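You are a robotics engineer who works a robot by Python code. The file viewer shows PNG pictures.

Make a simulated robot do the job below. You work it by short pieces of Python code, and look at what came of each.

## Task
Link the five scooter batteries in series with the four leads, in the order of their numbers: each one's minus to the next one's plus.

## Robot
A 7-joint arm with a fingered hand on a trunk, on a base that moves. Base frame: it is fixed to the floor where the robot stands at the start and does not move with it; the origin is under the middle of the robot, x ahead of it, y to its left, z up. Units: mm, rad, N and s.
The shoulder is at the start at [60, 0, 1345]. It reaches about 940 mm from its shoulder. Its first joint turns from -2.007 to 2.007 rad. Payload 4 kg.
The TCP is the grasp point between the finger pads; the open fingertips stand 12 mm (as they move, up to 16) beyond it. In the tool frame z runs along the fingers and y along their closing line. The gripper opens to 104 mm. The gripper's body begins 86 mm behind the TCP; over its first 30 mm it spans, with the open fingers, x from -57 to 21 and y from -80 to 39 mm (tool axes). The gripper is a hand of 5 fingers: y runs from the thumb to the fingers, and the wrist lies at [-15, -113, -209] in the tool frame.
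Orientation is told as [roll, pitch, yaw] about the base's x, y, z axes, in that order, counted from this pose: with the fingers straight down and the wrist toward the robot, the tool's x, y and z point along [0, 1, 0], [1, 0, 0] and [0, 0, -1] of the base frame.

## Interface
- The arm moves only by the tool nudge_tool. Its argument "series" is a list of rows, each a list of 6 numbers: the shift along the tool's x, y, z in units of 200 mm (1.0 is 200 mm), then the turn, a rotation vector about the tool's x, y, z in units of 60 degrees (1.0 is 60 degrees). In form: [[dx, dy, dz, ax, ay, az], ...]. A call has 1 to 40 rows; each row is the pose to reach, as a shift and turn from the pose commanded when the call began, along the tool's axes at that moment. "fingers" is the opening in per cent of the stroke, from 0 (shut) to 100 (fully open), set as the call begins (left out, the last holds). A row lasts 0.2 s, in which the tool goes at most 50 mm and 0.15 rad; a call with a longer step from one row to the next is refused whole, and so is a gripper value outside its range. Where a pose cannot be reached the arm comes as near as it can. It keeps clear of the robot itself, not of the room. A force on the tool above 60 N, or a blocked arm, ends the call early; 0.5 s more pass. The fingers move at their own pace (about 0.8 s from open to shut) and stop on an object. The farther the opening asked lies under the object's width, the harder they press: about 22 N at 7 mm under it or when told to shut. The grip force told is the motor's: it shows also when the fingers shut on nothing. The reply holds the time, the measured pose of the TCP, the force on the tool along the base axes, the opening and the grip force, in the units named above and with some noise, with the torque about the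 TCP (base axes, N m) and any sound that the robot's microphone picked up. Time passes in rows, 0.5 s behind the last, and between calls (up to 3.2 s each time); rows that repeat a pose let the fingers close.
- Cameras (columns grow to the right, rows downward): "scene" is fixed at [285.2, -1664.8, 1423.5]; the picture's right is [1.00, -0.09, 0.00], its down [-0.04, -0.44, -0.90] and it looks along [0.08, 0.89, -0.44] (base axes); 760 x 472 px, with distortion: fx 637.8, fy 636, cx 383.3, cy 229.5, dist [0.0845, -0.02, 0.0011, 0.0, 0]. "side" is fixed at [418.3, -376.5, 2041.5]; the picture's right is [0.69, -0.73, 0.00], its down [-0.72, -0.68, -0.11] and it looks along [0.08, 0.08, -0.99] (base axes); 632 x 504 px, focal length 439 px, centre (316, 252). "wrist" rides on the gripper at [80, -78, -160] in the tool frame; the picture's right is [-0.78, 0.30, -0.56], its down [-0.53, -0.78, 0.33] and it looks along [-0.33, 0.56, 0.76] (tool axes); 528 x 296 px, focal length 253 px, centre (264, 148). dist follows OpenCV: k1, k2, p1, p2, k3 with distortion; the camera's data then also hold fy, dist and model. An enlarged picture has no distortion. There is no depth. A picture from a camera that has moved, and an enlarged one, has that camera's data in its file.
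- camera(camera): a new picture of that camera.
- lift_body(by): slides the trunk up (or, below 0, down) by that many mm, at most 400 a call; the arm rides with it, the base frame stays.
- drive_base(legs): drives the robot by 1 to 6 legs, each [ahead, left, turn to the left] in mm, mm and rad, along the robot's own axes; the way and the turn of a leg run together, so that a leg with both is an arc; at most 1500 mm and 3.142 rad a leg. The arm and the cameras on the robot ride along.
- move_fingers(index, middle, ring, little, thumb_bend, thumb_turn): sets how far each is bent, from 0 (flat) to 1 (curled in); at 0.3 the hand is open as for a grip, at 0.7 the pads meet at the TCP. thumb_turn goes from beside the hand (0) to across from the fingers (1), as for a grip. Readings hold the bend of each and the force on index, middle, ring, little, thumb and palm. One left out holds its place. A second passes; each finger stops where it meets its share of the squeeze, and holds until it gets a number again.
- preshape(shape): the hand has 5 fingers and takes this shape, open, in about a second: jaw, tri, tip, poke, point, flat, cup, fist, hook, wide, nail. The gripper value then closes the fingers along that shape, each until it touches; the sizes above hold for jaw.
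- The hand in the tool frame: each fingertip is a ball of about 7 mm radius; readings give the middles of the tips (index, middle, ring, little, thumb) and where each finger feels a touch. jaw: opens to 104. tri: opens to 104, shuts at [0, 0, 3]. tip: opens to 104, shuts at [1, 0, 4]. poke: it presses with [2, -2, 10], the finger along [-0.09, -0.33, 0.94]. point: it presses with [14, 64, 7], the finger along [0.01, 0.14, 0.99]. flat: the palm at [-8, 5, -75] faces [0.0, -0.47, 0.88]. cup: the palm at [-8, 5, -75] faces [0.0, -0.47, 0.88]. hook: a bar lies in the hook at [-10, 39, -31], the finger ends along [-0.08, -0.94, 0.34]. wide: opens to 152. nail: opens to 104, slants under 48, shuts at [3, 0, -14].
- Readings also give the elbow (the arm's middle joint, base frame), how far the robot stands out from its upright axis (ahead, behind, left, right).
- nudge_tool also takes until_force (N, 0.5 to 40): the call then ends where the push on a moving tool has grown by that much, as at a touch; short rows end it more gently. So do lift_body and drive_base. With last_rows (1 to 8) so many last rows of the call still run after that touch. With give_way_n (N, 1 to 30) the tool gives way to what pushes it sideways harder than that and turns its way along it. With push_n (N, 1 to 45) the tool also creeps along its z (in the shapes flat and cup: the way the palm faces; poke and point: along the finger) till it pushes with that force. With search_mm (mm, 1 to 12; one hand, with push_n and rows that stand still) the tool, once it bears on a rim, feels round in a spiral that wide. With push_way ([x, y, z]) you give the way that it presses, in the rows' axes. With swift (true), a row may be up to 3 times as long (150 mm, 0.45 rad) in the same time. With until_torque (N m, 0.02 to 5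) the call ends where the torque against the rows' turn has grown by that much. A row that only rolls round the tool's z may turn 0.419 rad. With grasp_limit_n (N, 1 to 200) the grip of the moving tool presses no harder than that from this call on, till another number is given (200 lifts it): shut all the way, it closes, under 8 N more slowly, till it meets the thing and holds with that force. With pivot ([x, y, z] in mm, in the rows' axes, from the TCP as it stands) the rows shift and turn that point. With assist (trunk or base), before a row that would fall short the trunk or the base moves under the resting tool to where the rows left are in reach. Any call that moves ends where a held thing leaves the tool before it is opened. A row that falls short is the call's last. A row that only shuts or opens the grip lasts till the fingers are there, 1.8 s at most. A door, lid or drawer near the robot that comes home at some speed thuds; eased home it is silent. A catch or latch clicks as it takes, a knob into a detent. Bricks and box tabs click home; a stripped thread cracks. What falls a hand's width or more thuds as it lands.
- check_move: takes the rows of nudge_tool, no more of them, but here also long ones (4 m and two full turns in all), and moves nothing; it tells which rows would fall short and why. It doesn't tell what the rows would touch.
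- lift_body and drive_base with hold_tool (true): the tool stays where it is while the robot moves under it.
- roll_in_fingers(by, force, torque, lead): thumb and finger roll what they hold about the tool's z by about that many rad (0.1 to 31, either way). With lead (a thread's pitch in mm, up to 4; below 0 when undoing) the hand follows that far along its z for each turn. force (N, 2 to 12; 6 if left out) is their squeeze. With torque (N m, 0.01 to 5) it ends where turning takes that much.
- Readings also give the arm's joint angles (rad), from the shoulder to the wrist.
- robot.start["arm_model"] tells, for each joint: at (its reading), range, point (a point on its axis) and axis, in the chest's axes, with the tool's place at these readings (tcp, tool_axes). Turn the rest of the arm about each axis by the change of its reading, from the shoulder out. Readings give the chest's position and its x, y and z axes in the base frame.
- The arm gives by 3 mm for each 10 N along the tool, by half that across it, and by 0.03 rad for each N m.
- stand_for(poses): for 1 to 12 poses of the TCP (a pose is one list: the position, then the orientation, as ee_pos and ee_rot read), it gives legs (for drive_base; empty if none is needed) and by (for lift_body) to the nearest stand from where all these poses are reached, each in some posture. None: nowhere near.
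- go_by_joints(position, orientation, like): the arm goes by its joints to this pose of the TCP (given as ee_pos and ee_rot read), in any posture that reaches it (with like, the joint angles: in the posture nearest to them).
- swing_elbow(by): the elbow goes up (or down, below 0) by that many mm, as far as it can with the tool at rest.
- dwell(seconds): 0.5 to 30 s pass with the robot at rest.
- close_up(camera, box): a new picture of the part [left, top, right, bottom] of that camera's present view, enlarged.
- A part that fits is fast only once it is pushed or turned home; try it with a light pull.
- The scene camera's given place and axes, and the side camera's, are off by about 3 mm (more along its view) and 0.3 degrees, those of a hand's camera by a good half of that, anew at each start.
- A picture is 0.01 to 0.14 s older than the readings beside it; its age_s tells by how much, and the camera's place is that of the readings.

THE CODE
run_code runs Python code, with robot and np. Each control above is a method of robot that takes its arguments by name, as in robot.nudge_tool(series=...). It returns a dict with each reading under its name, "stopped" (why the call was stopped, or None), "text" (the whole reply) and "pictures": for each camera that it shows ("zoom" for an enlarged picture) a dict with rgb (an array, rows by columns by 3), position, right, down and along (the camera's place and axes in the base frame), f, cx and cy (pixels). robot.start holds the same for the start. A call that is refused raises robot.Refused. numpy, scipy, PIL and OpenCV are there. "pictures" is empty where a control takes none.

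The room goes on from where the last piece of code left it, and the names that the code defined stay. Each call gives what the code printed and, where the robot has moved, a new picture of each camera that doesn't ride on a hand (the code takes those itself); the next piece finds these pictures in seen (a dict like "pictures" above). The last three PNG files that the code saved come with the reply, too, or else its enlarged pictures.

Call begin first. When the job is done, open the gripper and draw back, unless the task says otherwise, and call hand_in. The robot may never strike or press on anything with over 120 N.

Request:
begin()

```text
The code runs in /workdir/runs/start0.
clock: 0.0
ee_pos: [152.4, -526.6, 1028.1]
ee_rot: [0.0, -0.001, 0.002]
contact_force: [-0.5, 0.3, 0.6]
torque: [0.0, 0.0, 0.0]
finger_gap: 103.5
finger_force: 0.0
shape: jaw
bend: [0.3, 0.3, 0.3, 0.3, 0.3, 0.97]
finger forces: [0.0, 0.0, 0.0, 0.0, 0.1, 0.0]
fingertips: [[6.3, 58.2, 2.4], [-10.9, 59.3, 4.4], [-28.0, 59.2, -0.3], [-43.1, 56.6, -19.2], [-0.2, -59.0, 2.1]]
joint angles: [1.836, 1.141, 0.372, 1.326, 0.426, 0.813, -1.977]
elbow: [-23.0, -307.3, 1490.7]
trunk travel left (down, up): [-925.0, 65.0]
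robot x, y, heading: [2.5, -1.1, 0.003]
stands out: [276.0, 276.0, 276.0, 600.0]
chest position: [-0.0, -0.7, 1344.8]
chest axes: [[1.0, 0.0, 0.0002], [0.0, 1.0, 0.0015], [-0.0002, -0.0015, 1.0]]
at 0 s; pictures: scene, side
```

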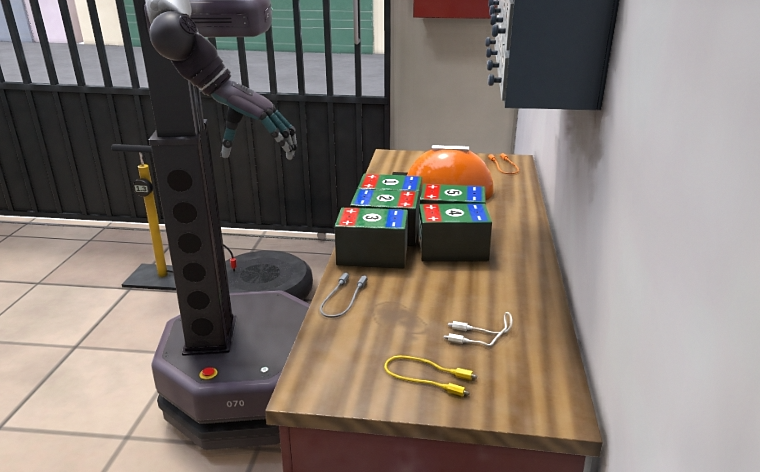

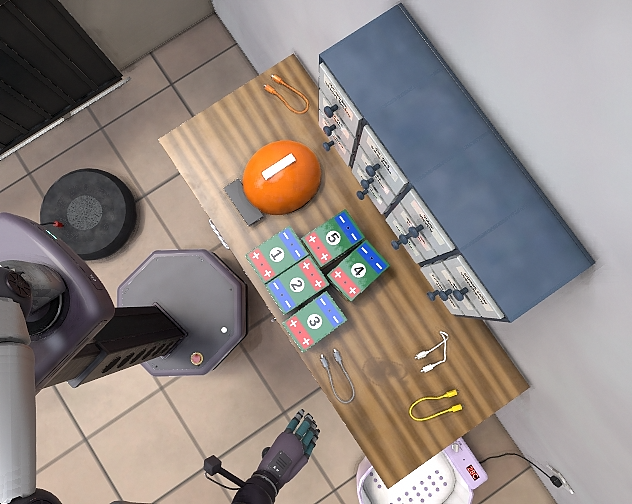

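```python
from PIL import Image
import cv2, json
def save(p,name):
    Image.fromarray(np.asarray(p['rgb']).astype(np.uint8)).save(name)
def show(cam,box,name):
    r=robot.close_up(camera=cam,box=box)
    p=r['pictures']['zoom']
    save(p,name)
    return p
print(robot.start.keys())
print(robot.start['arm_model'])
for k,p in robot.start['pictures'].items():
    print(k,{a:b for a,b in p.items() if a!='rgb'})
z1=show('side',[235,195,405,365],'a.png')
z2=show('scene',[320,150,510,280],'b.png')
z3=show('scene',[300,255,530,410],'c.png')
print({a:b for a,b in z1.items() if a!='rgb'}, z1['rgb'].shape)
```

```text
dict_keys(['stopped', 'text', 'clock', 'ee_pos', 'ee_rot', 'contact_force', 'torque', 'finger_gap', 'finger_force', 'shape', 'bend', 'finger forces', 'fingertips', 'joint angles', 'elbow', 'trunk travel left (down, up)', 'robot x, y, heading', 'stands out', 'chest position', 'chest axes', 'pictures', 'arm_model'])
{'at': [1.83644, 1.14162, 0.37193, 1.32662, 0.42656, 0.81297, -1.97763], 'range': [[-1.95477, 1.95477], [-0.31416, 2.70526], [-2.56563, 2.56563], [0.03491, 2.6529], [-2.86234, 2.86234], [-2.00713, 2.00713], [-3.00197, 3.00197]], 'point': [[60.3, 1.8, -99.9], [60.3, 2.0, 0.1], [35.2, -90.1, 43.9], [-23.2, -304.9, 146.2], [-2.7, -379.8, 65.5], [41.1, -539.0, -106.0], [83.2, -539.1, -161.9]], 'axis': [[-0.0002, -0.0015, -1.0], [0.9649, -0.2625, 0.0002], [-0.2386, -0.8768, 0.4174], [0.9387, -0.0982, 0.3305], [0.1837, -0.6687, -0.7205], [0.7338, -0.3944, 0.5532], [0.6013, -0.0018, -0.799]], 'slides': [False, False, False, False, False, False, False], 'tcp': [154.4, -524.4, -315.3], 'tool_axes': [[-0.0001, 1.0, -0.0023], [1.0, 0.0001, -0.0006], [-0.0006, -0.0023, -1.0]]}
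scene {'position': array([  285.2, -1664.8,  1423.5]), 'right': array([ 0.996 , -0.0889,  0.    ]), 'down': array([-0.0395, -0.4429, -0.8957]), 'along': array([ 0.0796,  0.8921, -0.4447]), 'f': 637.8, 'cx': 383.3, 'cy': 229.5, 'fy': 636.0, 'dist': array([ 0.0845, -0.02  ,  0.0011,  0.    ,  0.    ]), 'model': 'radial', 'age_s': 0.023}
wrist {'position': array([  76.1, -446.9, 1188.2]), 'right': array([ 0.2952, -0.7766,  0.5564]), 'down': array([-0.7772, -0.5339, -0.333 ]), 'along': array([ 0.5559, -0.3341, -0.7611]), 'f': 252.6, 'cx': 264.0, 'cy': 148.0, 'age_s': 0.029}
side {'position': array([ 418.3, -376.5, 2041.5]), 'right': array([ 0.6866, -0.727 ,  0.    ]), 'down': array([-0.7224, -0.6822, -0.1131]), 'along': array([ 0.0822,  0.0776, -0.9936]), 'f': 439.0, 'cx': 316.0, 'cy': 252.0, 'age_s': 0.039}
{'position': array([ 418.3, -376.5, 2041.5]), 'right': array([ 0.6866, -0.727 ,  0.    ]), 'down': array([-0.7224, -0.6822, -0.1131]), 'along': array([ 0.0822,  0.0776, -0.9936]), 'f': 1301.6, 'cx': 304.1, 'cy': 169.0, 'age_s': 0.039} (504, 632, 3)
at 0 s; pictures: a.png, b.png, c.png
```

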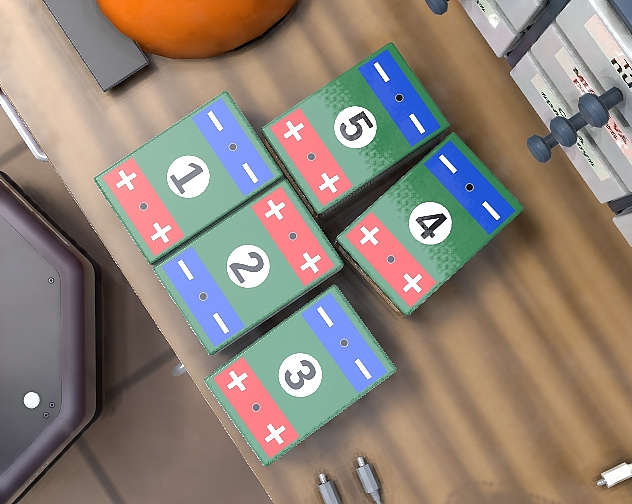

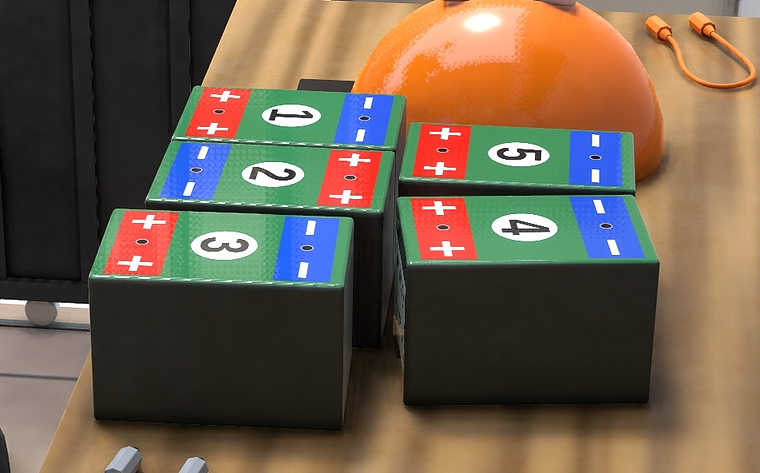

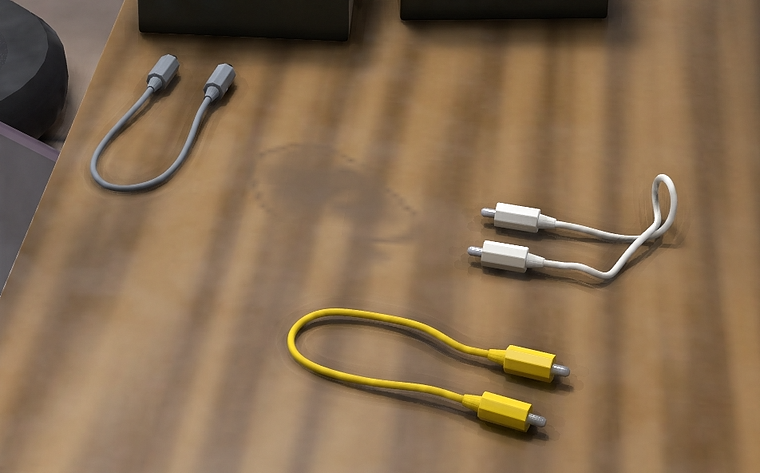

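```python
z4=show('side',[305,335,375,410],'a.png')
z5=show('side',[395,320,480,430],'b.png')
z6=show('side',[250,60,325,125],'c.png')
```

```text
at 0 s; pictures: a.png, b.png, c.png
```

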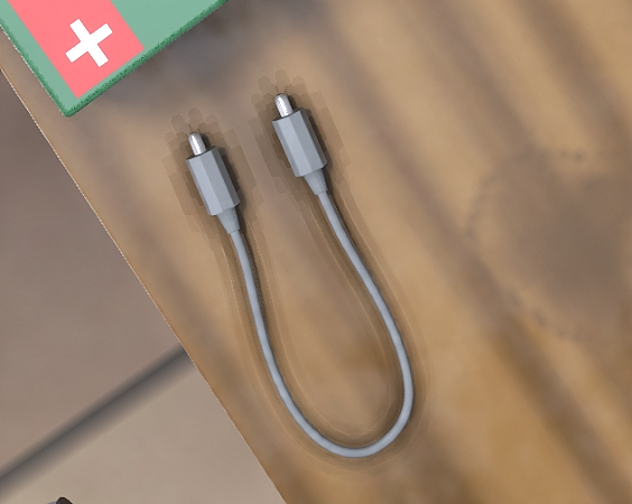

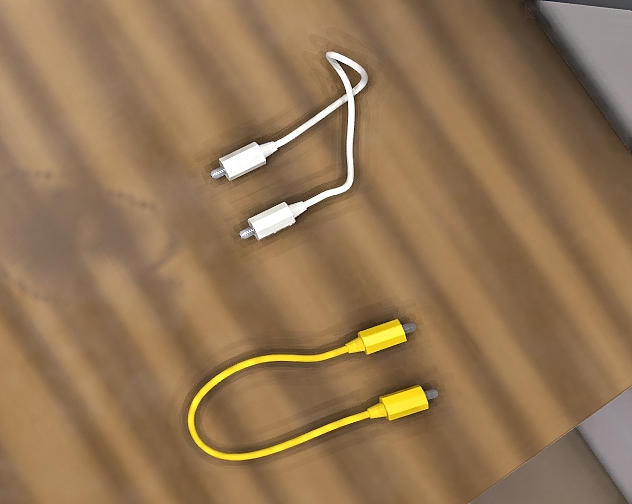

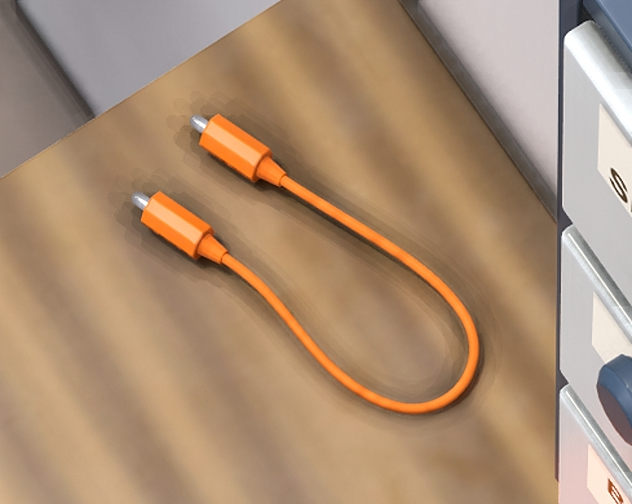

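```python
z7=show('scene',[300,260,400,325],'a.png')
z8=show('scene',[375,300,530,405],'b.png')
z9=show('scene',[455,135,545,190],'c.png')
```

```text
at 0 s; pictures: a.png, b.png, c.png
```

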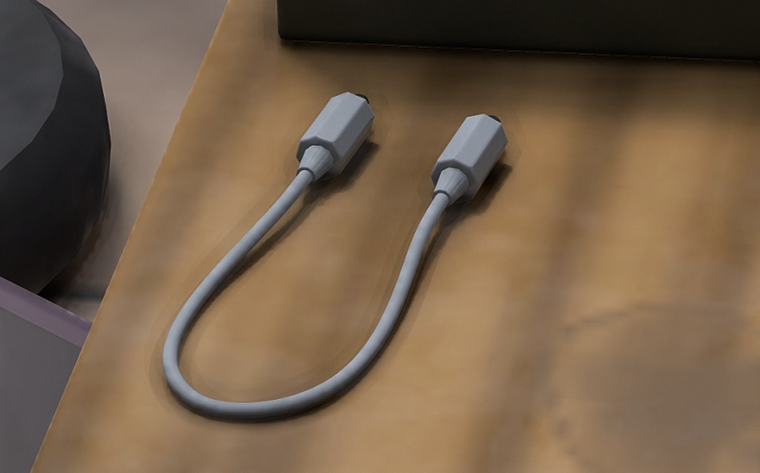

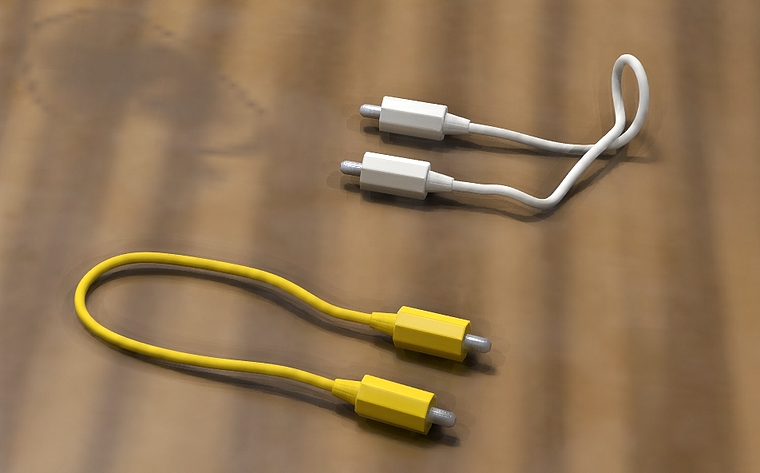

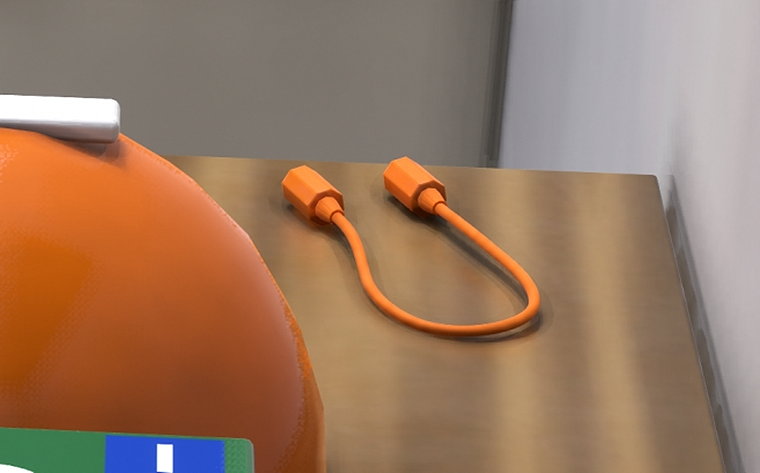

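```python
def ray(p,u,v):
    if 'dist' in p and p.get('dist') is not None and np.any(np.abs(p['dist'])>0):
        K=np.array([[p['f'],0,p['cx']],[0,p.get('fy',p['f']),p['cy']],[0,0,1]])
        x,y=cv2.undistortPoints(np.array([[[u,v]]],float),K,np.array(p['dist'],float))[0,0]
    else:
        x=(u-p['cx'])/p['f']; y=(v-p['cy'])/p.get('fy',p['f'])
    d=np.array(p['along'])+x*np.array(p['right'])+y*np.array(p['down'])
    return np.array(p['position'],float), d/np.linalg.norm(d)
def tri(*obs):
    A=np.zeros((3,3));b=np.zeros(3);R=[]
    for p,u,v in obs:
        o,d=ray(p,u,v);M=np.eye(3)-np.outer(d,d);A+=M;b+=M@o;R.append((o,M))
    X=np.linalg.solve(A,b)
    return X,[round(float(np.linalg.norm(M@(X-o))),1) for o,M in R]
def onz(p,u,v,z):
    o,d=ray(p,u,v);return o+d*(z-o[2])/d[2]
def proj(p,X):
    d=np.array(X,float)-p['position'];z=d@p['along']
    return np.array([p['cx']+p['f']*(d@p['right'])/z,p['cy']+p.get('fy',p['f'])*(d@p['down'])/z])
np.set_printoptions(precision=1,suppress=True)
S={'1+':((143.5,206),(219,112)),'1-':((232.5,147),(364,118)),'2-':((203,296.5),(195,170)),'2+':((292.5,236),(349.5,177.5)),
'3+':((256,407.5),(142.5,242)),'3-':((344,342.5),(306.5,248)),'4+':((390.5,259.5),(443,227.5)),'4-':((469.5,187),(605,226)),'5+':((311,157),(442.5,150.5)),'5-':((399,97.5),(595.5,157))}
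sock={}
for k,(a,b) in S.items():
    X,e=tri((z1,*a),(z2,*b));sock[k]=X;print(k,X,e)
print('grey cable starts',tri((z4,233,232),(z7,305,175)),tri((z4,321,193),(z7,442,197)))
print('white tips',tri((z5,211,175),(z8,360,110)),tri((z5,240,235),(z8,341,167)))
print('white cable',tri((z5,277,145),(z8,469,127)),tri((z5,306,205),(z8,453,184)))
print('yellow tips',tri((z5,415,326),(z8,491,346)),tri((z5,438,393),(z8,455,420)))
print('yellow cable',tri((z5,347,348),(z8,371,319)),tri((z5,369,413),(z8,334,386)))
print('orange cable',tri((z6,223,258),(z9,337,217)),tri((z6,283,180),(z9,440,209)))
sd=robot.start['pictures']['side'];sc=robot.start['pictures']['scene']
print('table',tri((sd,158,139),(sc,375,149)),tri((sd,293,54),(sc,533,155)),tri((sd,530,388),(sc,602,441)),tri((sd,388,488),(sc,266,411)))
print('cab',tri((sd,508,322),(sc,505,107)))
print('white top',tri((z5,329,54),(z8,627,57)))
print('helmet top',tri((sd,279,167),(sc,451,147)))
```

```text
1+ [ 387.3 -196.1  827.6] [2.9, 2.9]
1- [ 484.5 -218.3  828.9] [3.1, 3.1]
2- [ 364.8 -295.1  828.1] [2.9, 2.9]
2+ [ 462.5 -316.7  828.6] [3.0, 3.0]
3+ [ 325.8 -400.9  828.1] [2.2, 2.2]
3- [ 423.9 -419.   828.7] [2.8, 2.8]
4+ [ 509.6 -398.   829.1] [2.6, 2.6]
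4- [ 609.1 -405.4  829.6] [3.4, 3.4]
5+ [ 528.5 -278.3  828.8] [2.8, 2.8]
5- [ 626.1 -299.8  829.8] [3.2, 3.2]
grey cable starts (array([ 298. , -534.6,  738.3]), [2.0, 2.0]) (array([ 336. , -550.9,  738.9]), [2.1, 2.1])
white tips (array([ 494.4, -695.9,  738.9]), [2.6, 2.6]) (array([ 479.6, -734.1,  738.9]), [2.3, 2.3])
white cable (array([ 536.5, -713.4,  740.2]), [3.0, 3.0]) (array([ 521.5, -751.5,  740.6]), [2.7, 2.7])
yellow tips (array([ 513.8, -850.4,  741.5]), [1.8, 1.8]) (array([ 492.8, -888. ,  740.9]), [2.1, 2.1])
yellow cable (array([ 474.1, -829. ,  739.4]), [2.3, 2.3]) (array([ 454. , -865.1,  739.7]), [2.2, 2.2])
orange cable (array([797.1, 159. , 738.8]), [4.0, 4.0]) (array([837. , 164.3, 738.8]), [4.4, 4.4])
table (array([441.2, 325. , 728.5]), [5.8, 5.8]) (array([932.1, 211.9, 732.2]), [2.9, 2.9]) (array([ 661.9, -995.4,  736.1]), [1.5, 1.5]) (array([ 175. , -885.1,  728.5]), [2.3, 2.3])
cab (array([ 611.5, -671.7, 1151.7]), [41.3, 41.3])
white top (array([ 602.2, -695.7,  758.3]), [0.1, 0.1])
helmet top (array([615.6, -46. , 857.6]), [2.8, 2.8])
at 0 s; pictures: none, as the robot has not moved
```

```python
import time
def plen(p,pts,z=735):
    P=np.array([onz(p,u,v,z) for u,v in pts]);return np.linalg.norm(np.diff(P,axis=0),axis=1).sum()
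print('grey',plen(z4,[(233,232),(248,280),(260,335),(278,385),(305,428),(335,450),(360,453),(390,438),(407,405),(403,360),(385,310),(355,258),(321,193)]))
print('yellow',plen(z5,[(347,348),(320,357),(270,357),(235,368),(205,388),(191,415),(198,442),(220,456),(255,455),(300,439),(335,424),(369,413)]))
print('white',plen(z5,[(277,145),(310,122),(345,98),(362,85),(362,72),(345,60),(329,55),(340,72),(351,100),(350,150),(350,182),(340,191),(306,205)]))
print('orange',plen(z6,[(223,258),(265,290),(300,335),(340,378),(385,404),(420,409),(455,394),(474,360),(465,318),(430,278),(370,236),(283,180)]))
for nm,p,pts in [('grey',z4,[(194,131),(200,153),(224,211),(233,232)]),('orange',z6,[(192,121),(207,130),(262,166),(283,180)])]:
    P=np.array([onz(p,u,v,739) for u,v in pts]);print(nm,np.linalg.norm(np.diff(P,axis=0),axis=1))
print('width',np.linalg.norm(onz(z4,273,122,739)-onz(z4,302,110,739)))
for sh in ['tri','nail','tip']:
    r=robot.preshape(shape=sh);print(sh,r['bend'],r['fingertips'],r['finger_gap'])
r=robot.nudge_tool(series=[[0]*6]*3,fingers=16)
print(r['text'])
save(r['pictures']['wrist'],'a.png') if 'wrist' in r['pictures'] else print(r['pictures'].keys())
h1=show('scene',[180,50,340,180],'b.png')
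h2=show('side',[190,390,350,504],'c.png')
```

```text
grey 242.52955227582
yellow 245.77626023925353
white 213.7817159595039
orange 249.1558427072174
grey [ 9.7 26.6  9.7]
orange [ 7.2 27.1 10.4]
width 13.578106909642285
tri [0.31, 0.3, 0.92, 0.92, 0.3, 0.97] [[8.8, 58.1, 1.8], [-9.4, 58.7, 3.5], [-25.6, -7.5, -50.4], [-37.8, -7.3, -55.7], [-0.2, -59.0, 2.1]] 101.9
nail [0.31, 0.9, 0.95, 0.96, 0.3, 0.97] [[-0.3, 58.4, 2.3], [-8.6, -3.6, -42.4], [-25.6, -7.8, -54.8], [-36.0, -8.1, -62.3], [-0.2, -59.0, 2.1]] 97.5
tip [0.31, 0.93, 0.95, 0.96, 0.3, 0.97] [[-0.3, 58.4, 2.3], [-9.0, -3.6, -46.7], [-25.6, -7.8, -54.8], [-36.0, -8.1, -62.3], [-0.5, -60.0, 2.4]] 97.4
clock: 6.0
ee_pos: [152.8, -525.4, 1028.6]
ee_rot: [0.002, -0.001, 0.002]
contact_force: [0.3, 0.5, -0.1]
mean force: [0.24, 0.13, -0.07]
torque: [0.01, -0.01, 0.02]
finger_gap: 16.6
finger_force: 0.1
shape: tip
bend: [0.64, 0.93, 0.95, 0.96, 0.64, 1.0]
finger forces: [0.0, 0.0, 0.0, 0.0, 0.0, 0.0]
fingertips: [[1.2, 15.4, 4.0], [-9.0, -3.6, -46.7], [-24.9, -7.1, -55.8], [-36.6, -7.3, -61.9], [-0.2, -16.0, 2.5]]
joint angles: [1.838, 1.14, 0.372, 1.33, 0.428, 0.813, -1.977]
elbow: [-23.0, -307.3, 1490.7]
joints allow a turn about the tool's z of: [5.76, -1.745]
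trunk travel left (down, up): [-925.0, 65.0]
robot x, y, heading: [2.5, -1.1, 0.003]
stands out: [276.0, 276.0, 276.0, 599.0]
chest position: [-0.0, -0.7, 1344.8]
chest axes: [[1.0, 0.0, 0.0002], [0.0, 1.0, 0.0015], [-0.0002, -0.0015, 1.0]]
dict_keys([])
at 6 s; pictures: scene, side, b.png, c.png
```

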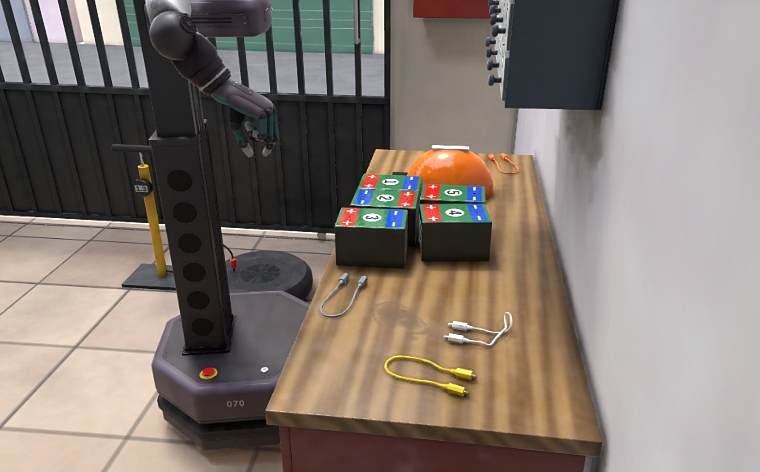

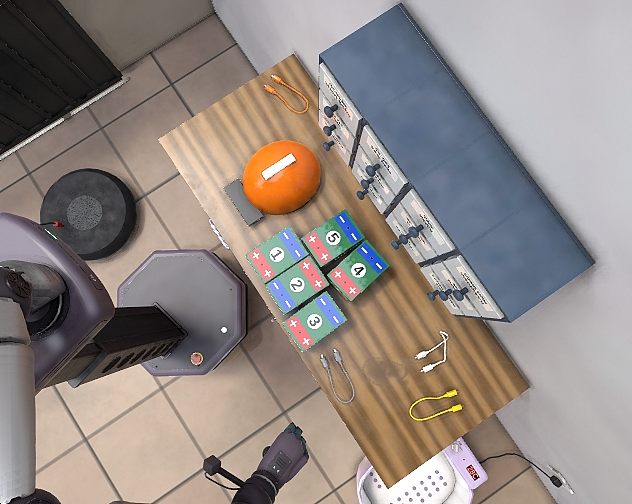

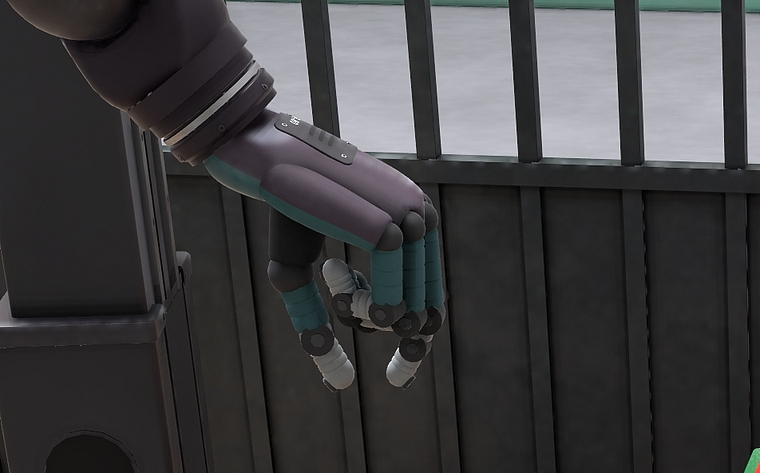

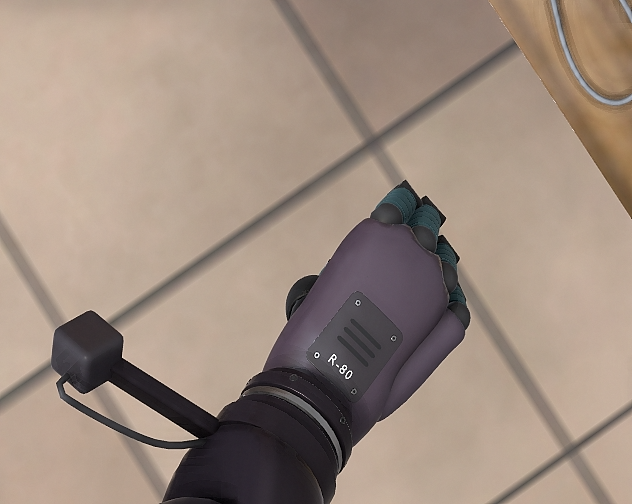

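```python
w=robot.camera(camera='wrist')['pictures']['wrist'];save(w,'a.png')
h1=show('scene',[215,95,295,165],'b.png')
w2=show('wrist',[180,130,340,240],'c.png')
print({a:b for a,b in w2.items() if a!='rgb'})
```

```text
{'position': array([  75.8, -446.4, 1189.7]), 'right': array([ 0.3, -0.8,  0.6]), 'down': array([-0.8, -0.5, -0.3]), 'along': array([ 0.6, -0.3, -0.8]), 'f': 679.6, 'cx': 274.8, 'cy': 48.4, 'age_s': 0.017}
at 6 s; pictures: a.png, b.png, c.png
```

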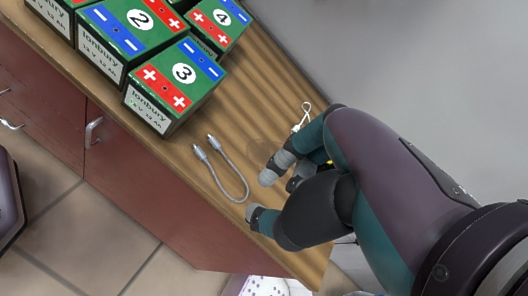

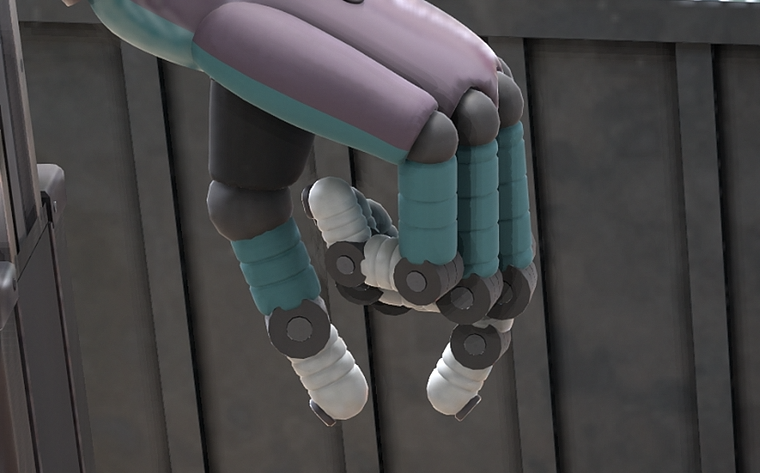

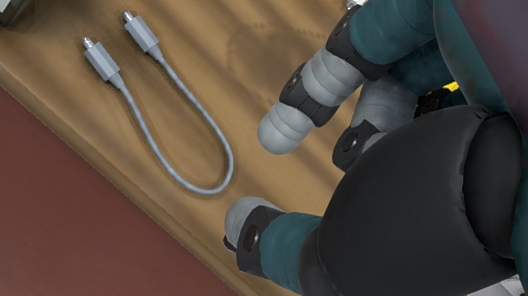

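```python
c1=show('side',[380,200,600,350],'a.png')
c2=show('scene',[460,0,640,125],'b.png')
for sh in ['tip','nail']:
    robot.preshape(shape=sh)
    for o in [40,30,24,14,8,0]:
        r=robot.nudge_tool(series=[[0]*6]*3,fingers=o)
        print(sh,o,r['finger_gap'],r['fingertips'][0],r['fingertips'][4],r['ee_pos'],r['ee_rot'],r['finger_force'])
        if sh=='nail' and o==14: h1=show('scene',[215,95,295,165],'c.png')
r=robot.preshape(shape='tip')
```

```text
tip 40 41.1 [-0.5, 27.8, 4.2] [-0.3, -28.8, 3.0] [152.8, -525.5, 1028.8] [0.002, -0.001, 0.002] 0.0
tip 30 28.5 [0.5, 23.5, 3.9] [0.0, -23.5, 3.2] [152.8, -525.5, 1028.8] [0.002, -0.001, 0.002] 0.1
tip 24 24.2 [0.6, 19.3, 3.8] [-0.1, -19.8, 3.1] [152.8, -525.5, 1028.8] [0.002, -0.001, 0.002] 0.1
tip 14 13.7 [0.6, 13.4, 3.9] [-0.2, -15.0, 3.1] [152.8, -525.5, 1028.8] [0.002, -0.001, 0.002] 0.1
tip 8 7.2 [0.8, 12.1, 4.9] [0.8, -11.7, 3.2] [152.8, -525.5, 1028.8] [0.002, -0.001, 0.002] 0.1
tip 0 0.0 [1.9, 3.2, 4.1] [-1.8, -4.0, 2.3] [152.8, -525.5, 1028.8] [0.002, -0.001, 0.002] 21.7
nail 40 41.8 [0.7, 28.0, -14.1] [1.0, -29.0, -14.6] [152.8, -525.5, 1028.8] [0.002, -0.001, 0.002] 0.1
nail 30 31.7 [2.2, 21.9, -13.7] [2.1, -23.2, -15.3] [152.8, -525.4, 1028.8] [0.002, -0.001, 0.002] 0.0
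nail 24 24.2 [2.5, 18.8, -13.4] [2.1, -19.9, -14.8] [152.8, -525.5, 1028.8] [0.002, -0.001, 0.002] 0.1
nail 14 14.6 [3.2, 15.1, -14.0] [3.2, -15.6, -14.8] [152.8, -525.5, 1028.8] [0.002, -0.001, 0.002] 0.1
nail 8 8.5 [2.2, 10.9, -14.8] [2.9, -11.9, -15.3] [152.8, -525.5, 1028.8] [0.002, -0.001, 0.002] 0.0
nail 0 0.0 [5.3, 2.7, -14.0] [3.0, -5.9, -14.9] [152.7, -525.5, 1028.8] [0.002, -0.001, 0.002] 21.9
at 25 s; pictures: scene, side, a.png, b.png, c.png
```

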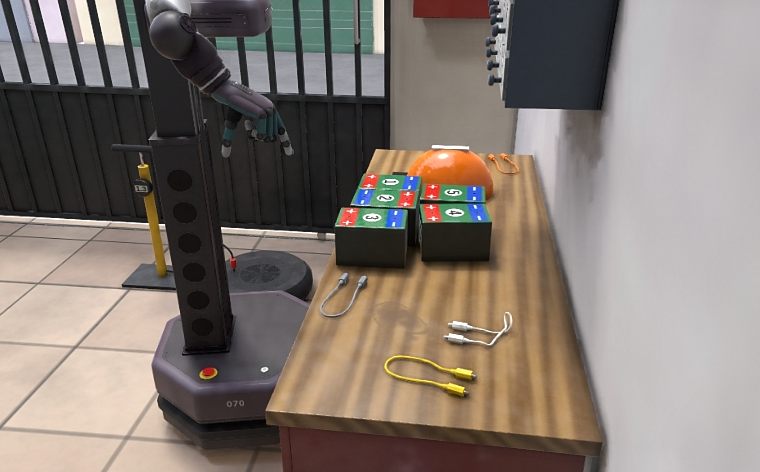

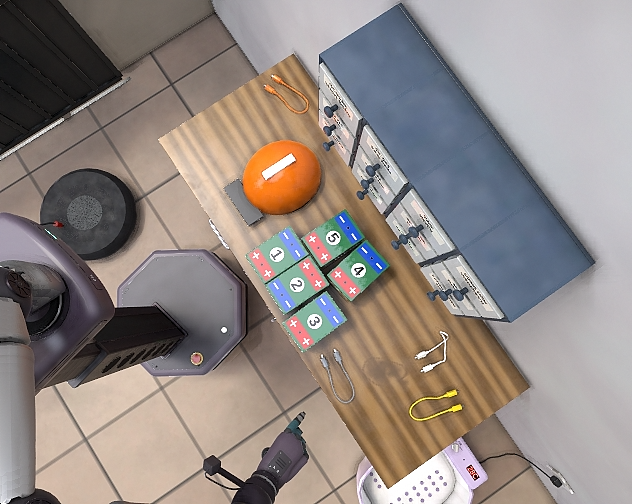

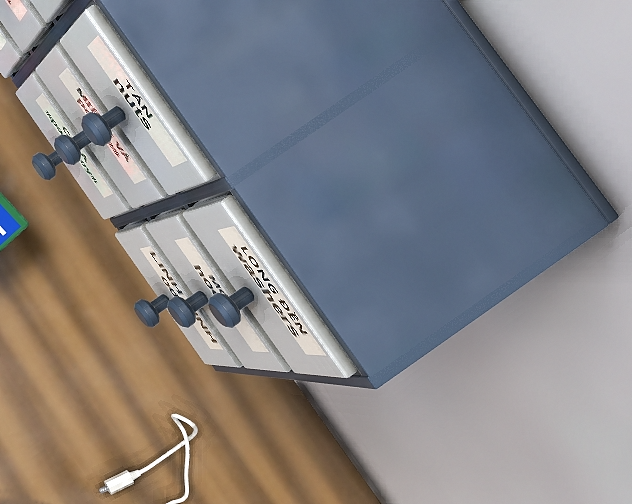

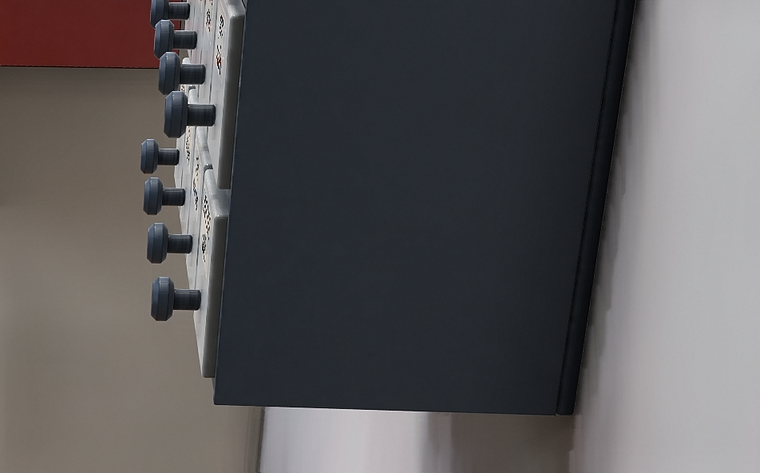

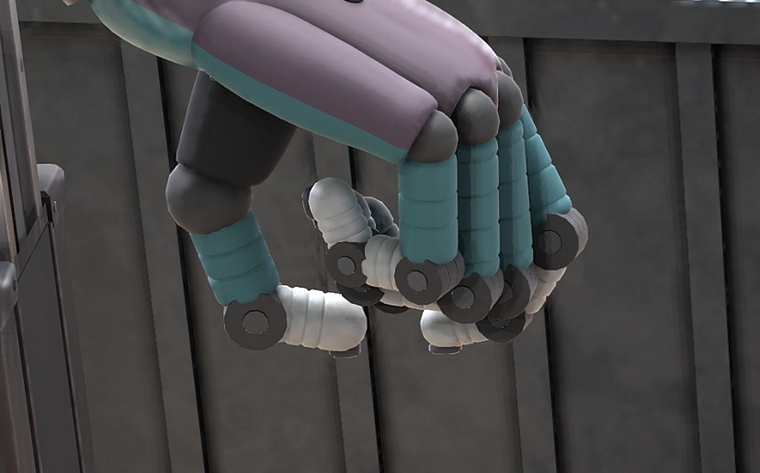

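```python
print('cab corner',tri((c1,216,370),(c2,215,404)))
print('knob',tri((c1,147,312),(c2,160,298)),tri((c1,44,165),(c2,157,243)))
lib = r'''
import numpy as np
from scipy.spatial.transform import Rotation as Rot
from scipy.optimize import least_squares
R0=np.array([[0,1,0],[1,0,0],[0,0,-1.]]).T
def R_of(e): return Rot.from_euler('xyz',e).as_matrix()@R0
def e_of(R): return Rot.from_matrix(R@R0.T).as_euler('xyz')
AM=robot.start['arm_model']
Q0=np.array(AM['at']);PT=np.array(AM['point']);AX=np.array(AM['axis']);AX=AX/np.linalg.norm(AX,axis=1)[:,None]
RG=np.array(AM['range']);TCP0=np.array(AM['tcp']);RT0=Rot.from_matrix(np.array(AM['tool_axes']).T).as_matrix()
def rotm(a,t):
    K=np.array([[0,-a[2],a[1]],[a[2],0,-a[0]],[-a[1],a[0],0]]);return np.eye(3)+np.sin(t)*K+(1-np.cos(t))*K@K
def fk(q,chest):
    # chest=(x,y,z,heading)
    R=rotm([0,0,1.],chest[3]);t=np.array(chest[:3],float);pts=[];axs=[]
    for i in range(7):
        pts.append(R@PT[i]+t);axs.append(R@AX[i])
        Ri=rotm(AX[i],q[i]-Q0[i]);t=t+R@(PT[i]-Ri@PT[i]);R=R@Ri
    return R@TCP0+t,R@RT0,np.array(pts),np.array(axs)
def ik(P,R,chest,q0,iters=80,margin=0.06):
    q=np.clip(np.array(q0,float),RG[:,0]+margin,RG[:,1]-margin)
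    for it in range(iters):
        p,Rc,pts,axs=fk(q,chest)
        e=np.r_[(P-p)/300,Rot.from_matrix(R@Rc.T).as_rotvec()]
        if np.linalg.norm(e)<1e-3: return q,True
        J=np.r_[np.cross(axs,p-pts).T/300,axs.T]
        act=np.ones(7)
        for k in range(3):
            Jk=J*act
            dq=Jk.T@np.linalg.solve(Jk@Jk.T+0.003*np.eye(6),e)
            bad=((q<=RG[:,0]+margin+1e-6)&(dq<0))|((q>=RG[:,1]-margin-1e-6)&(dq>0))
            if not bad.any():break
            act[bad]=0
        m=np.abs(dq).max()
        if m>0.4:dq*=0.4/m
        q=np.clip(q+dq,RG[:,0]+margin,RG[:,1]-margin)
    return q,False
DOWN=np.array([0,0,-1.])
def az(a): a=np.radians(a);return np.array([np.cos(a),np.sin(a),0.])
def R_pick(paz,beta):
    p=az(paz);b=np.radians(beta);s=np.sign(beta)
    z=p*np.cos(b)+DOWN*abs(np.sin(b));x=p*np.sin(b)-s*DOWN*np.cos(b)
    return np.array([x,np.cross(z,x),z]).T
def R_ins(faz,beta):
    f=az(faz);b=np.radians(beta);s=np.sign(beta)
    z=f*abs(np.sin(b))+DOWN*np.cos(b);x=DOWN*np.sin(b)-s*f*np.cos(b)
    return np.array([x,np.cross(z,x),z]).T
ST={}
def upd(r):
    ST['r']=r;ST['P']=np.array(r['ee_pos'],float);ST['R']=R_of(r['ee_rot']);ST['q']=np.array(r['joint angles'])
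    c=r['chest position'];ax=r['chest axes'][0];ST['chest']=np.array([c[0],c[1],c[2],np.arctan2(ax[1],ax[0])])
    return r
def brief(r):
    print('pos',r['ee_pos'],'rot',r['ee_rot'],'F',r.get('mean force',r['contact_force']),'gap',r['finger_gap'],'ff',r['finger_force'],'stop',r['stopped'])
    for l in r['text'].split('\n'):
        if ':' not in l or any(w in l for w in ['sound','short','heard','touch']): print('   |',l)
def rows_to(wps,step=30,astep=0.1,P0=None,Rs=None,maxn=40):
    P0=ST['P'] if P0 is None else P0;Rs=ST['R'] if Rs is None else Rs
    rows=[];Pa,Ra=P0,Rs
    for P,R in wps:
        P=np.array(P,float);R=Ra if R is None else R
        rv=Rot.from_matrix(Ra.T@R).as_rotvec()
        n=int(max(1,np.ceil(np.linalg.norm(P-Pa)/step),np.ceil(np.linalg.norm(rv)/astep)))
        for k in range(1,n+1):
            Pk=Pa+(P-Pa)*k/n;Rk=Ra@Rot.from_rotvec(rv*k/n).as_matrix()
            rows.append(list(np.r_[Rs.T@(Pk-P0)/200,Rot.from_matrix(Rs.T@Rk).as_rotvec()/(np.pi/3)]))
        Pa,Ra=P,R
    return [[float(x) for x in r] for r in rows]
def chk(wps):
    rows=rows_to(wps,step=60,astep=0.25)
    r=robot.check_move(series=rows[:40]);print(len(rows),r['text']);return r
def mv(P,R=None,step=30,astep=0.1,via=[],hold=1,quiet=False,**kw):
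    rows=rows_to(list(via)+[(P,R)],step,astep)
    rows+= [rows[-1]]*hold
    assert len(rows)<=40,len(rows)
    r=upd(robot.nudge_tool(series=rows,**kw))
    if not quiet: brief(r)
    return r
def still(n=2,**kw):
    r=upd(robot.nudge_tool(series=[[0]*6]*n,**kw));return r
def cam(name): return robot.camera(camera=name)['pictures'][name]
FULL={'side':(632,504),'scene':(760,472),'wrist':(528,296)}
def zoom_at(name,X,k=6,fn=None,base=None):
    p=base if base is not None else cam(name)
    W,H=FULL[name];u,v=proj(p,X)
    if 'dist' in p:
        x=(u-p['cx'])/p['f'];y=(v-p['cy'])/p['fy'];r2=x*x+y*y;s=1+p['dist'][0]*r2+p['dist'][1]*r2*r2
        u=p['cx']+p['f']*x*s;v=p['cy']+p['fy']*y*s
    w,h=W/k,H/k
    l=min(max(u-w/2,0),W-w);t=min(max(v-h/2,0),H-h)
    z=robot.close_up(camera=name,box=[int(round(l)),int(round(t)),int(round(l+w)),int(round(t+h))])['pictures']['zoom']
    if fn: save(z,fn)
    return z
'''
open('lib.py','w').write(lib);exec(lib)
r=still()
print(ST['chest'],fk(ST['q'],ST['chest'])[0],ST['P'])
print(np.round(fk(ST['q'],ST['chest'])[2]))
for k,(a,b) in {'g1':((z4,194,131),(z4,233,232)),'g2':((z4,281,93),(z4,321,193)),'w1':((z5,211,175),(z5,277,145)),'w2':((z5,240,235),(z5,306,205)),'y1':((z5,415,326),(z5,347,348)),'y2':((z5,438,393),(z5,369,413)),'o1':((z6,133,197),(z6,223,258)),'o2':((z6,192,121),(z6,283,180))}.items():
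    A=onz(*a,739);B=onz(*b,739);d=A-B;print(k,(A+B)/2,np.degrees(np.arctan2(d[1],d[0])).round(),np.linalg.norm(d).round(1))
```

```text
cab corner (array([ 592.7, -605.8, 1121.4]), [2.7, 2.7])
knob (array([ 582.6, -535.9, 1153.7]), [3.6, 3.6]) (array([ 610.4, -413.8, 1153.2]), [3.4, 3.4])
[  -0.    -0.7 1344.8    0. ] [ 154.1 -524.1 1029.8] [ 152.8 -525.5 1028.8]
[[  60.    1. 1245.]
 [  60.    1. 1345.]
 [  35.  -91. 1389.]
 [ -24. -305. 1492.]
 [  -3. -380. 1411.]
 [  41. -539. 1239.]
 [  83. -539. 1183.]]
g1 [ 309.8 -513.9  739. ] 65.0 45.9
g2 [ 347.7 -530.3  739. ] 65.0 45.7
w1 [ 518.3 -705.3  739. ] 157.0 46.3
w2 [ 503.1 -743.4  739. ] 157.0 46.2
y1 [ 496.  -840.6  739. ] -29.0 45.3
y2 [ 475.6 -877.4  739. ] -31.0 45.3
o1 [798.  180.6 739. ] 98.0 44.7
o2 [837.9 185.8 739. ] 99.0 44.6
at 28 s; pictures: scene, side
```

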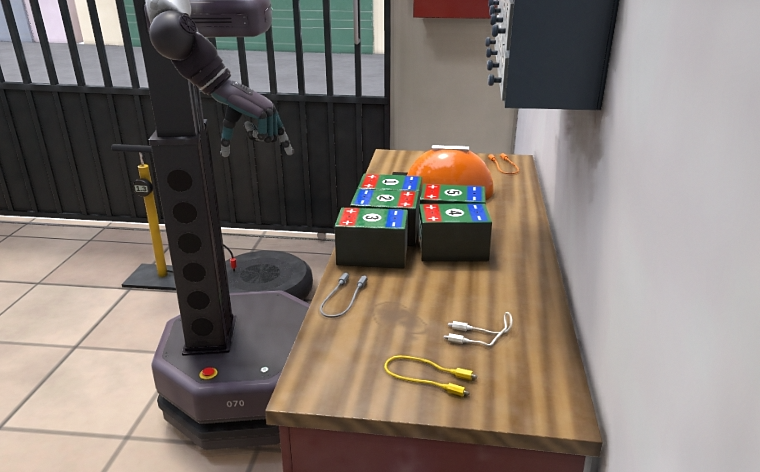

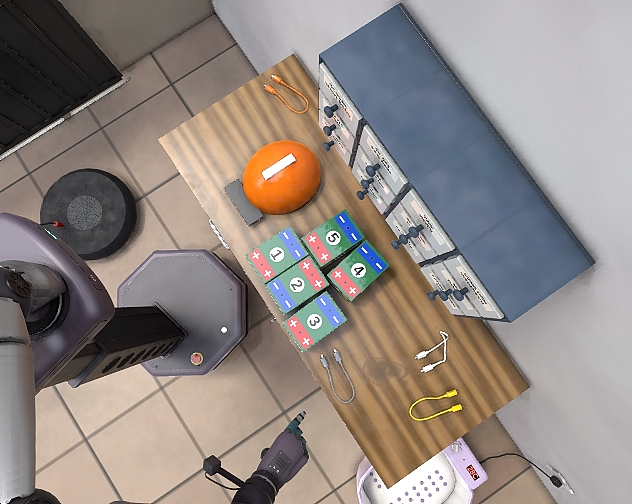

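```python
NN=np.array([0.976,-0.217,0]);TT=np.array([0.217,0.976,0])
def uv(X): return np.array([np.dot(X,NN),np.dot(X,TT),X[2]])
def xy(u,v,z): return NN*u+TT*v+np.array([0,0,z])
def boxd(p,lo,hi): return np.linalg.norm(np.maximum(0,np.maximum(np.array(lo)-p,p-np.array(hi))))
def envd(X):
    p=uv(X)
    return min(boxd(p,[676,-465,1120],[870,340,1450]),boxd(p,[358,-830,0],[870,415,731]),boxd(p,[380,-390,0],[710,-55,829]),863-p[0],np.linalg.norm(X-np.array([620,-45,745]))-118)
def clear(q,chest):
    p,R,pts,ax=fk(q,chest);m=1e9
    segs=[(pts[1],pts[3],65),(pts[3],pts[5],58),(pts[5],p+R@np.array([-15,-45,-120]),42)]
    for a,b,r in segs:
        for s in np.linspace(0,1,7): m=min(m,envd(a+(b-a)*s)-r)
    m=min(m,envd(p+R@np.array([84,-85,-170]))-20)
    return m
def jm(q): return min((q-RG[:,0]).min(),(RG[:,1]-q).min())
rng=np.random.default_rng(0)
def sols(P,R,chest,n=12):
    out=[]
    for k in range(n):
        q,ok=ik(P,R,chest,ST['q'] if k==0 else rng.uniform(RG[:,0],RG[:,1]))
        if ok: out.append(q)
    return out
t=time.time()
for beta in [55,-42]:
  for k in ['4-','2+','3+']:
    s=''
    for faz in range(-180,180,30):
        best=-99
        for cz in [1345,1200]:
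            ch=np.array([0,0,cz,0.])
            for q in sols(sock[k]+[0,0,15],R_ins(faz,beta),ch,6):
                best=max(best,clear(q,ch))
        s+=f'{faz}:{best:.0f} '
    print(beta,k,s)
print(time.time()-t)
```

```text
55 4- -180:-99 -150:-99 -120:24 -90:24 -60:24 -30:25 0:25 30:-99 60:-99 90:-99 120:-99 150:-99 
55 2+ -180:23 -150:31 -120:47 -90:25 -60:46 -30:54 0:30 30:24 60:-99 90:-99 120:-99 150:-99 
55 3+ -180:23 -150:23 -120:23 -90:61 -60:76 -30:79 0:67 30:57 60:-99 90:-99 120:-99 150:23 
-42 4- -180:-99 -150:-99 -120:-99 -90:-99 -60:53 -30:53 0:53 30:53 60:53 90:-99 120:-99 150:-99 
-42 2+ -180:-99 -150:-99 -120:52 -90:52 -60:52 -30:52 0:52 30:52 60:52 90:52 120:52 150:-99 
-42 3+ -180:-99 -150:51 -120:51 -90:51 -60:51 -30:63 0:77 30:76 60:62 90:56 120:55 150:-99 
24.6808979511261
at 28 s; pictures: none, as the robot has not moved
```

```python
r=still(fingers=26)
sock0={k:v.copy() for k,v in sock.items()}
fixz={'side':[],'scene':[]}
for k in sock:
    fixz['side'].append((k,zoom_at('side',sock[k],6,base=sd)))
    fixz['scene'].append((k,zoom_at('scene',sock[k],6,base=sc)))
P=np.array([450,-370,960.]);R=R_ins(-20,-35)
chk([(P,R)])
r=mv(P,R,step=25,astep=0.08,hold=2)
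w=cam('wrist');save(w,'a.png')
z=zoom_at('wrist',sock['2+'],6,'b.png',base=w)
save(fixz['side'][3][1],'c.png')
```

```text
8 would fall short: row 6, 7, 8 (row 6: joint 5 at its end (1 is at the shoulder); short by 20.0 mm and 0.122 rad; another posture of the arm reaches the last pose; with assist the robot looks for a place from which the rows are in reach)
fingertips at the last pose, as now bent (base frame): [[446.0, -392.0, 956.0], [421.0, -356.0, 994.0], [405.0, -347.0, 990.0], [392.0, -341.0, 989.0], [460.0, -353.0, 957.0]]
pos [360.8, -419.5, 980.7] rot [0.442, -0.135, -1.336] F [-0.3, 0.2, 0.9] gap 26.2 ff 0.0 stop None
   | out of reach, approached as far as the arm can: row 18 (row 18: joint 5 at its end (1 is at the shoulder); short by 10.0 mm and 0.052 rad)
at 36 s; pictures: scene, side, a.png, b.png, c.png
```

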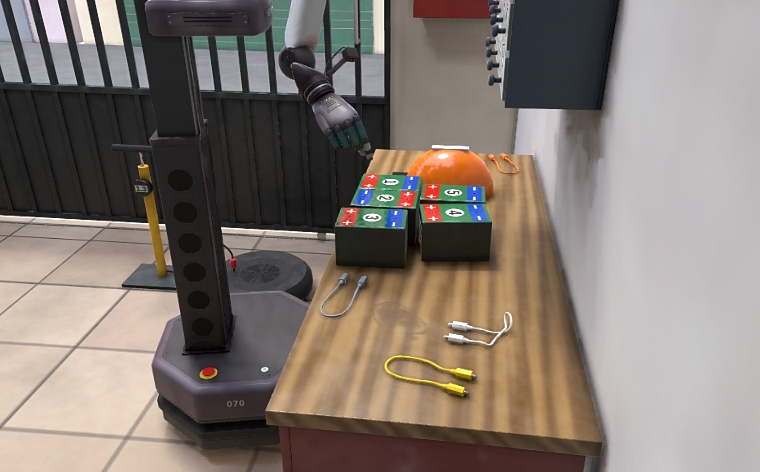

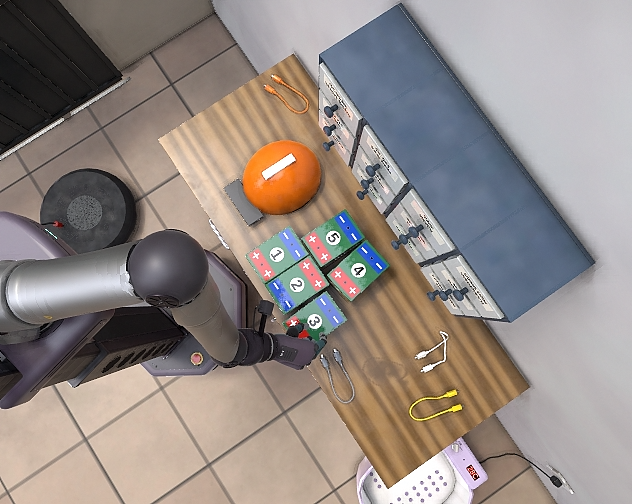

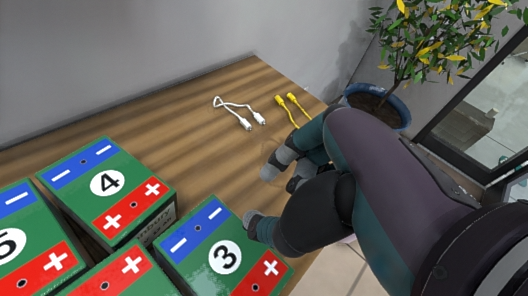

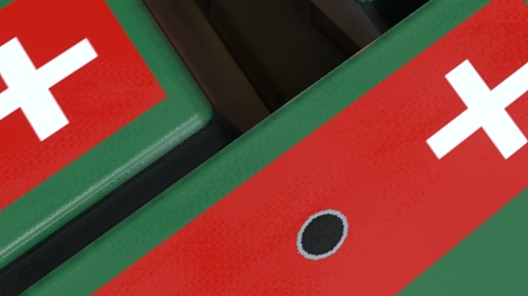

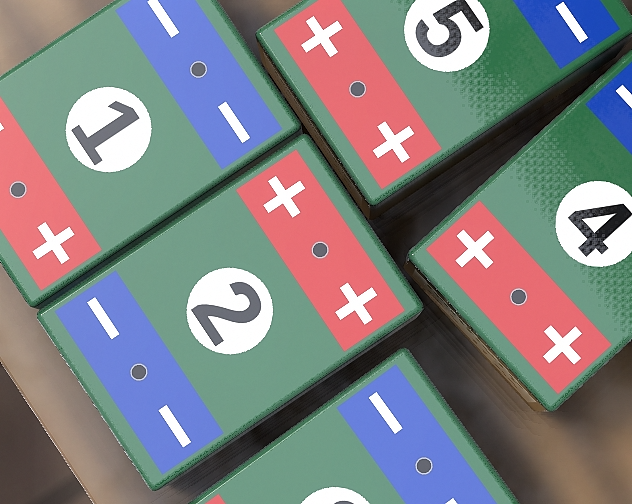

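```python
np.set_printoptions(precision=2,suppress=True)
print(ST['q'],ST['chest'])
def find_sock(p,X,k):
    im=np.asarray(p['rgb']).astype(float);c=proj(p,X)
    dist=(np.array(X)-p['position'])@p['along'];s=p['f']/dist
    f=(im[...,0]-im[...,1]) if k[1]=='+' else (im[...,2]-im[...,0])
    f=cv2.GaussianBlur(f,(0,0),0.7)
    H,W=f.shape;yy,xx=np.mgrid[:H,:W]
    near=(xx-c[0])**2+(yy-c[1])**2<(10*s)**2
    if near.sum()<50: return None
    th=np.percentile(f[near],75)*0.5
    if th<12: return None
    n,lab,st,ce=cv2.connectedComponentsWithStats((f<th).astype(np.uint8))
    o,d=ray(p,*c);exp=np.pi*(3.6*s)**2*abs(d[2])/(d@p['along'])
    best=None
    for i in range(1,n):
        x,y,w,h,a=st[i]
        if x==0 or y==0 or x+w>=W or y+h>=H: continue
        dd=np.linalg.norm(ce[i]-c)/s
        if 0.55<a/exp<1.7 and dd<9 and (best is None or dd<best[0]): best=(dd,ce[i],a/exp)
    return best
OBS=[]
def strip(p): return {a:b for a,b in p.items() if a!='rgb'}
for nm in fixz:
    for k,z in fixz[nm]:
        b=find_sock(z,sock[k],k);print(nm,k,b)
        if b: OBS.append((nm,k,strip(z),b[1],None))
def wrist_obs(keys=None,fn=None):
    w=cam('wrist');out=[]
    if fn: save(w,fn)
    for k in (keys or sock):
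        c=proj(w,sock[k])
        if not(8<c[0]<520 and 8<c[1]<288) or (sock[k]-w['position'])@w['along']<0: continue
        z=zoom_at('wrist',sock[k],5,base=w);b=find_sock(z,sock[k],k)
        if b:
            OBS.append(('wrist',k,strip(z),b[1],(ST['P'].copy(),ST['R'].copy())));print(k,onz(z,*b[1],828),round(b[2],2))
still(3);wrist_obs(fn='a.png')
```

```text
[ 0.68  1.21 -0.42  1.91  2.86  0.88 -2.05] [   0.7   -1.5 1348.5   -0. ]
side 1+ (np.float64(2.7659512033360185), array([320.55, 249.12]), np.float64(1.193929881037464))
side 1- (np.float64(3.2016665751168634), array([321., 249.]), np.float64(1.172251954151997))
side 2- (np.float64(3.1618276435802555), array([321.43, 245.59]), np.float64(1.128862475663623))
side 2+ (np.float64(3.1383290514945985), array([319.73, 249.49]), np.float64(1.1782283601418924))
side 3+ (np.float64(2.3825173236765256), array([317.53, 248.07]), np.float64(1.2031014548625614))
side 3- (np.float64(2.637879771053708), array([321.5, 249.5]), np.float64(1.1461018145778121))
side 4+ (np.float64(2.982316256508617), array([320.11, 248.3 ]), np.float64(1.1961535094303593))
side 4- (np.float64(3.234842067334668), array([323.37, 246.63]), np.float64(1.1913833197281882))
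side 5+ (np.float64(3.2350468301432422), array([321.11, 244.63]), np.float64(1.1866831322978517))
side 5- (np.float64(3.1520786475257285), array([322.07, 245.5 ]), np.float64(1.2131986231748262))
scene 1+ (np.float64(3.3225517106121774), array([372.78, 234.17]), np.float64(1.1662068563837025))
scene 1- (np.float64(2.9980497248273954), array([374.3 , 236.11]), np.float64(1.157695998765914))
scene 2- (np.float64(2.373602847408445), array([374.33, 234.3 ]), np.float64(1.156711831400982))
scene 2+ (np.float64(2.749936950581174), array([374.62, 234.84]), np.float64(1.1956558054568516))
scene 3+ (np.float64(2.6910949753034625), array([371.78, 235.4 ]), np.float64(1.1529681773048022))
scene 3- (np.float64(2.655370719488783), array([372.12, 234.02]), np.float64(1.1556680631070058))
scene 4+ (np.float64(2.85647789603288), array([372.47, 235.86]), np.float64(1.17291383080738))
scene 4- (np.float64(2.95360511625528), array([373.54, 236.68]), np.float64(1.124905119980114))
scene 5+ (np.float64(3.0388086202033473), array([371.79, 235.  ]), np.float64(1.1403701539278424))
scene 5- (np.float64(3.299951056793255), array([374. , 237.5]), np.float64(1.17611792809315))
2+ [ 456.66 -321.26  828.  ] 1.17
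3+ [ 320.74 -404.18  828.  ] 1.19
3- [ 418.11 -422.4   828.  ] 1.14
4+ [ 503.15 -401.48  828.  ] 1.19
at 37 s; pictures: scene, side, a.png
```

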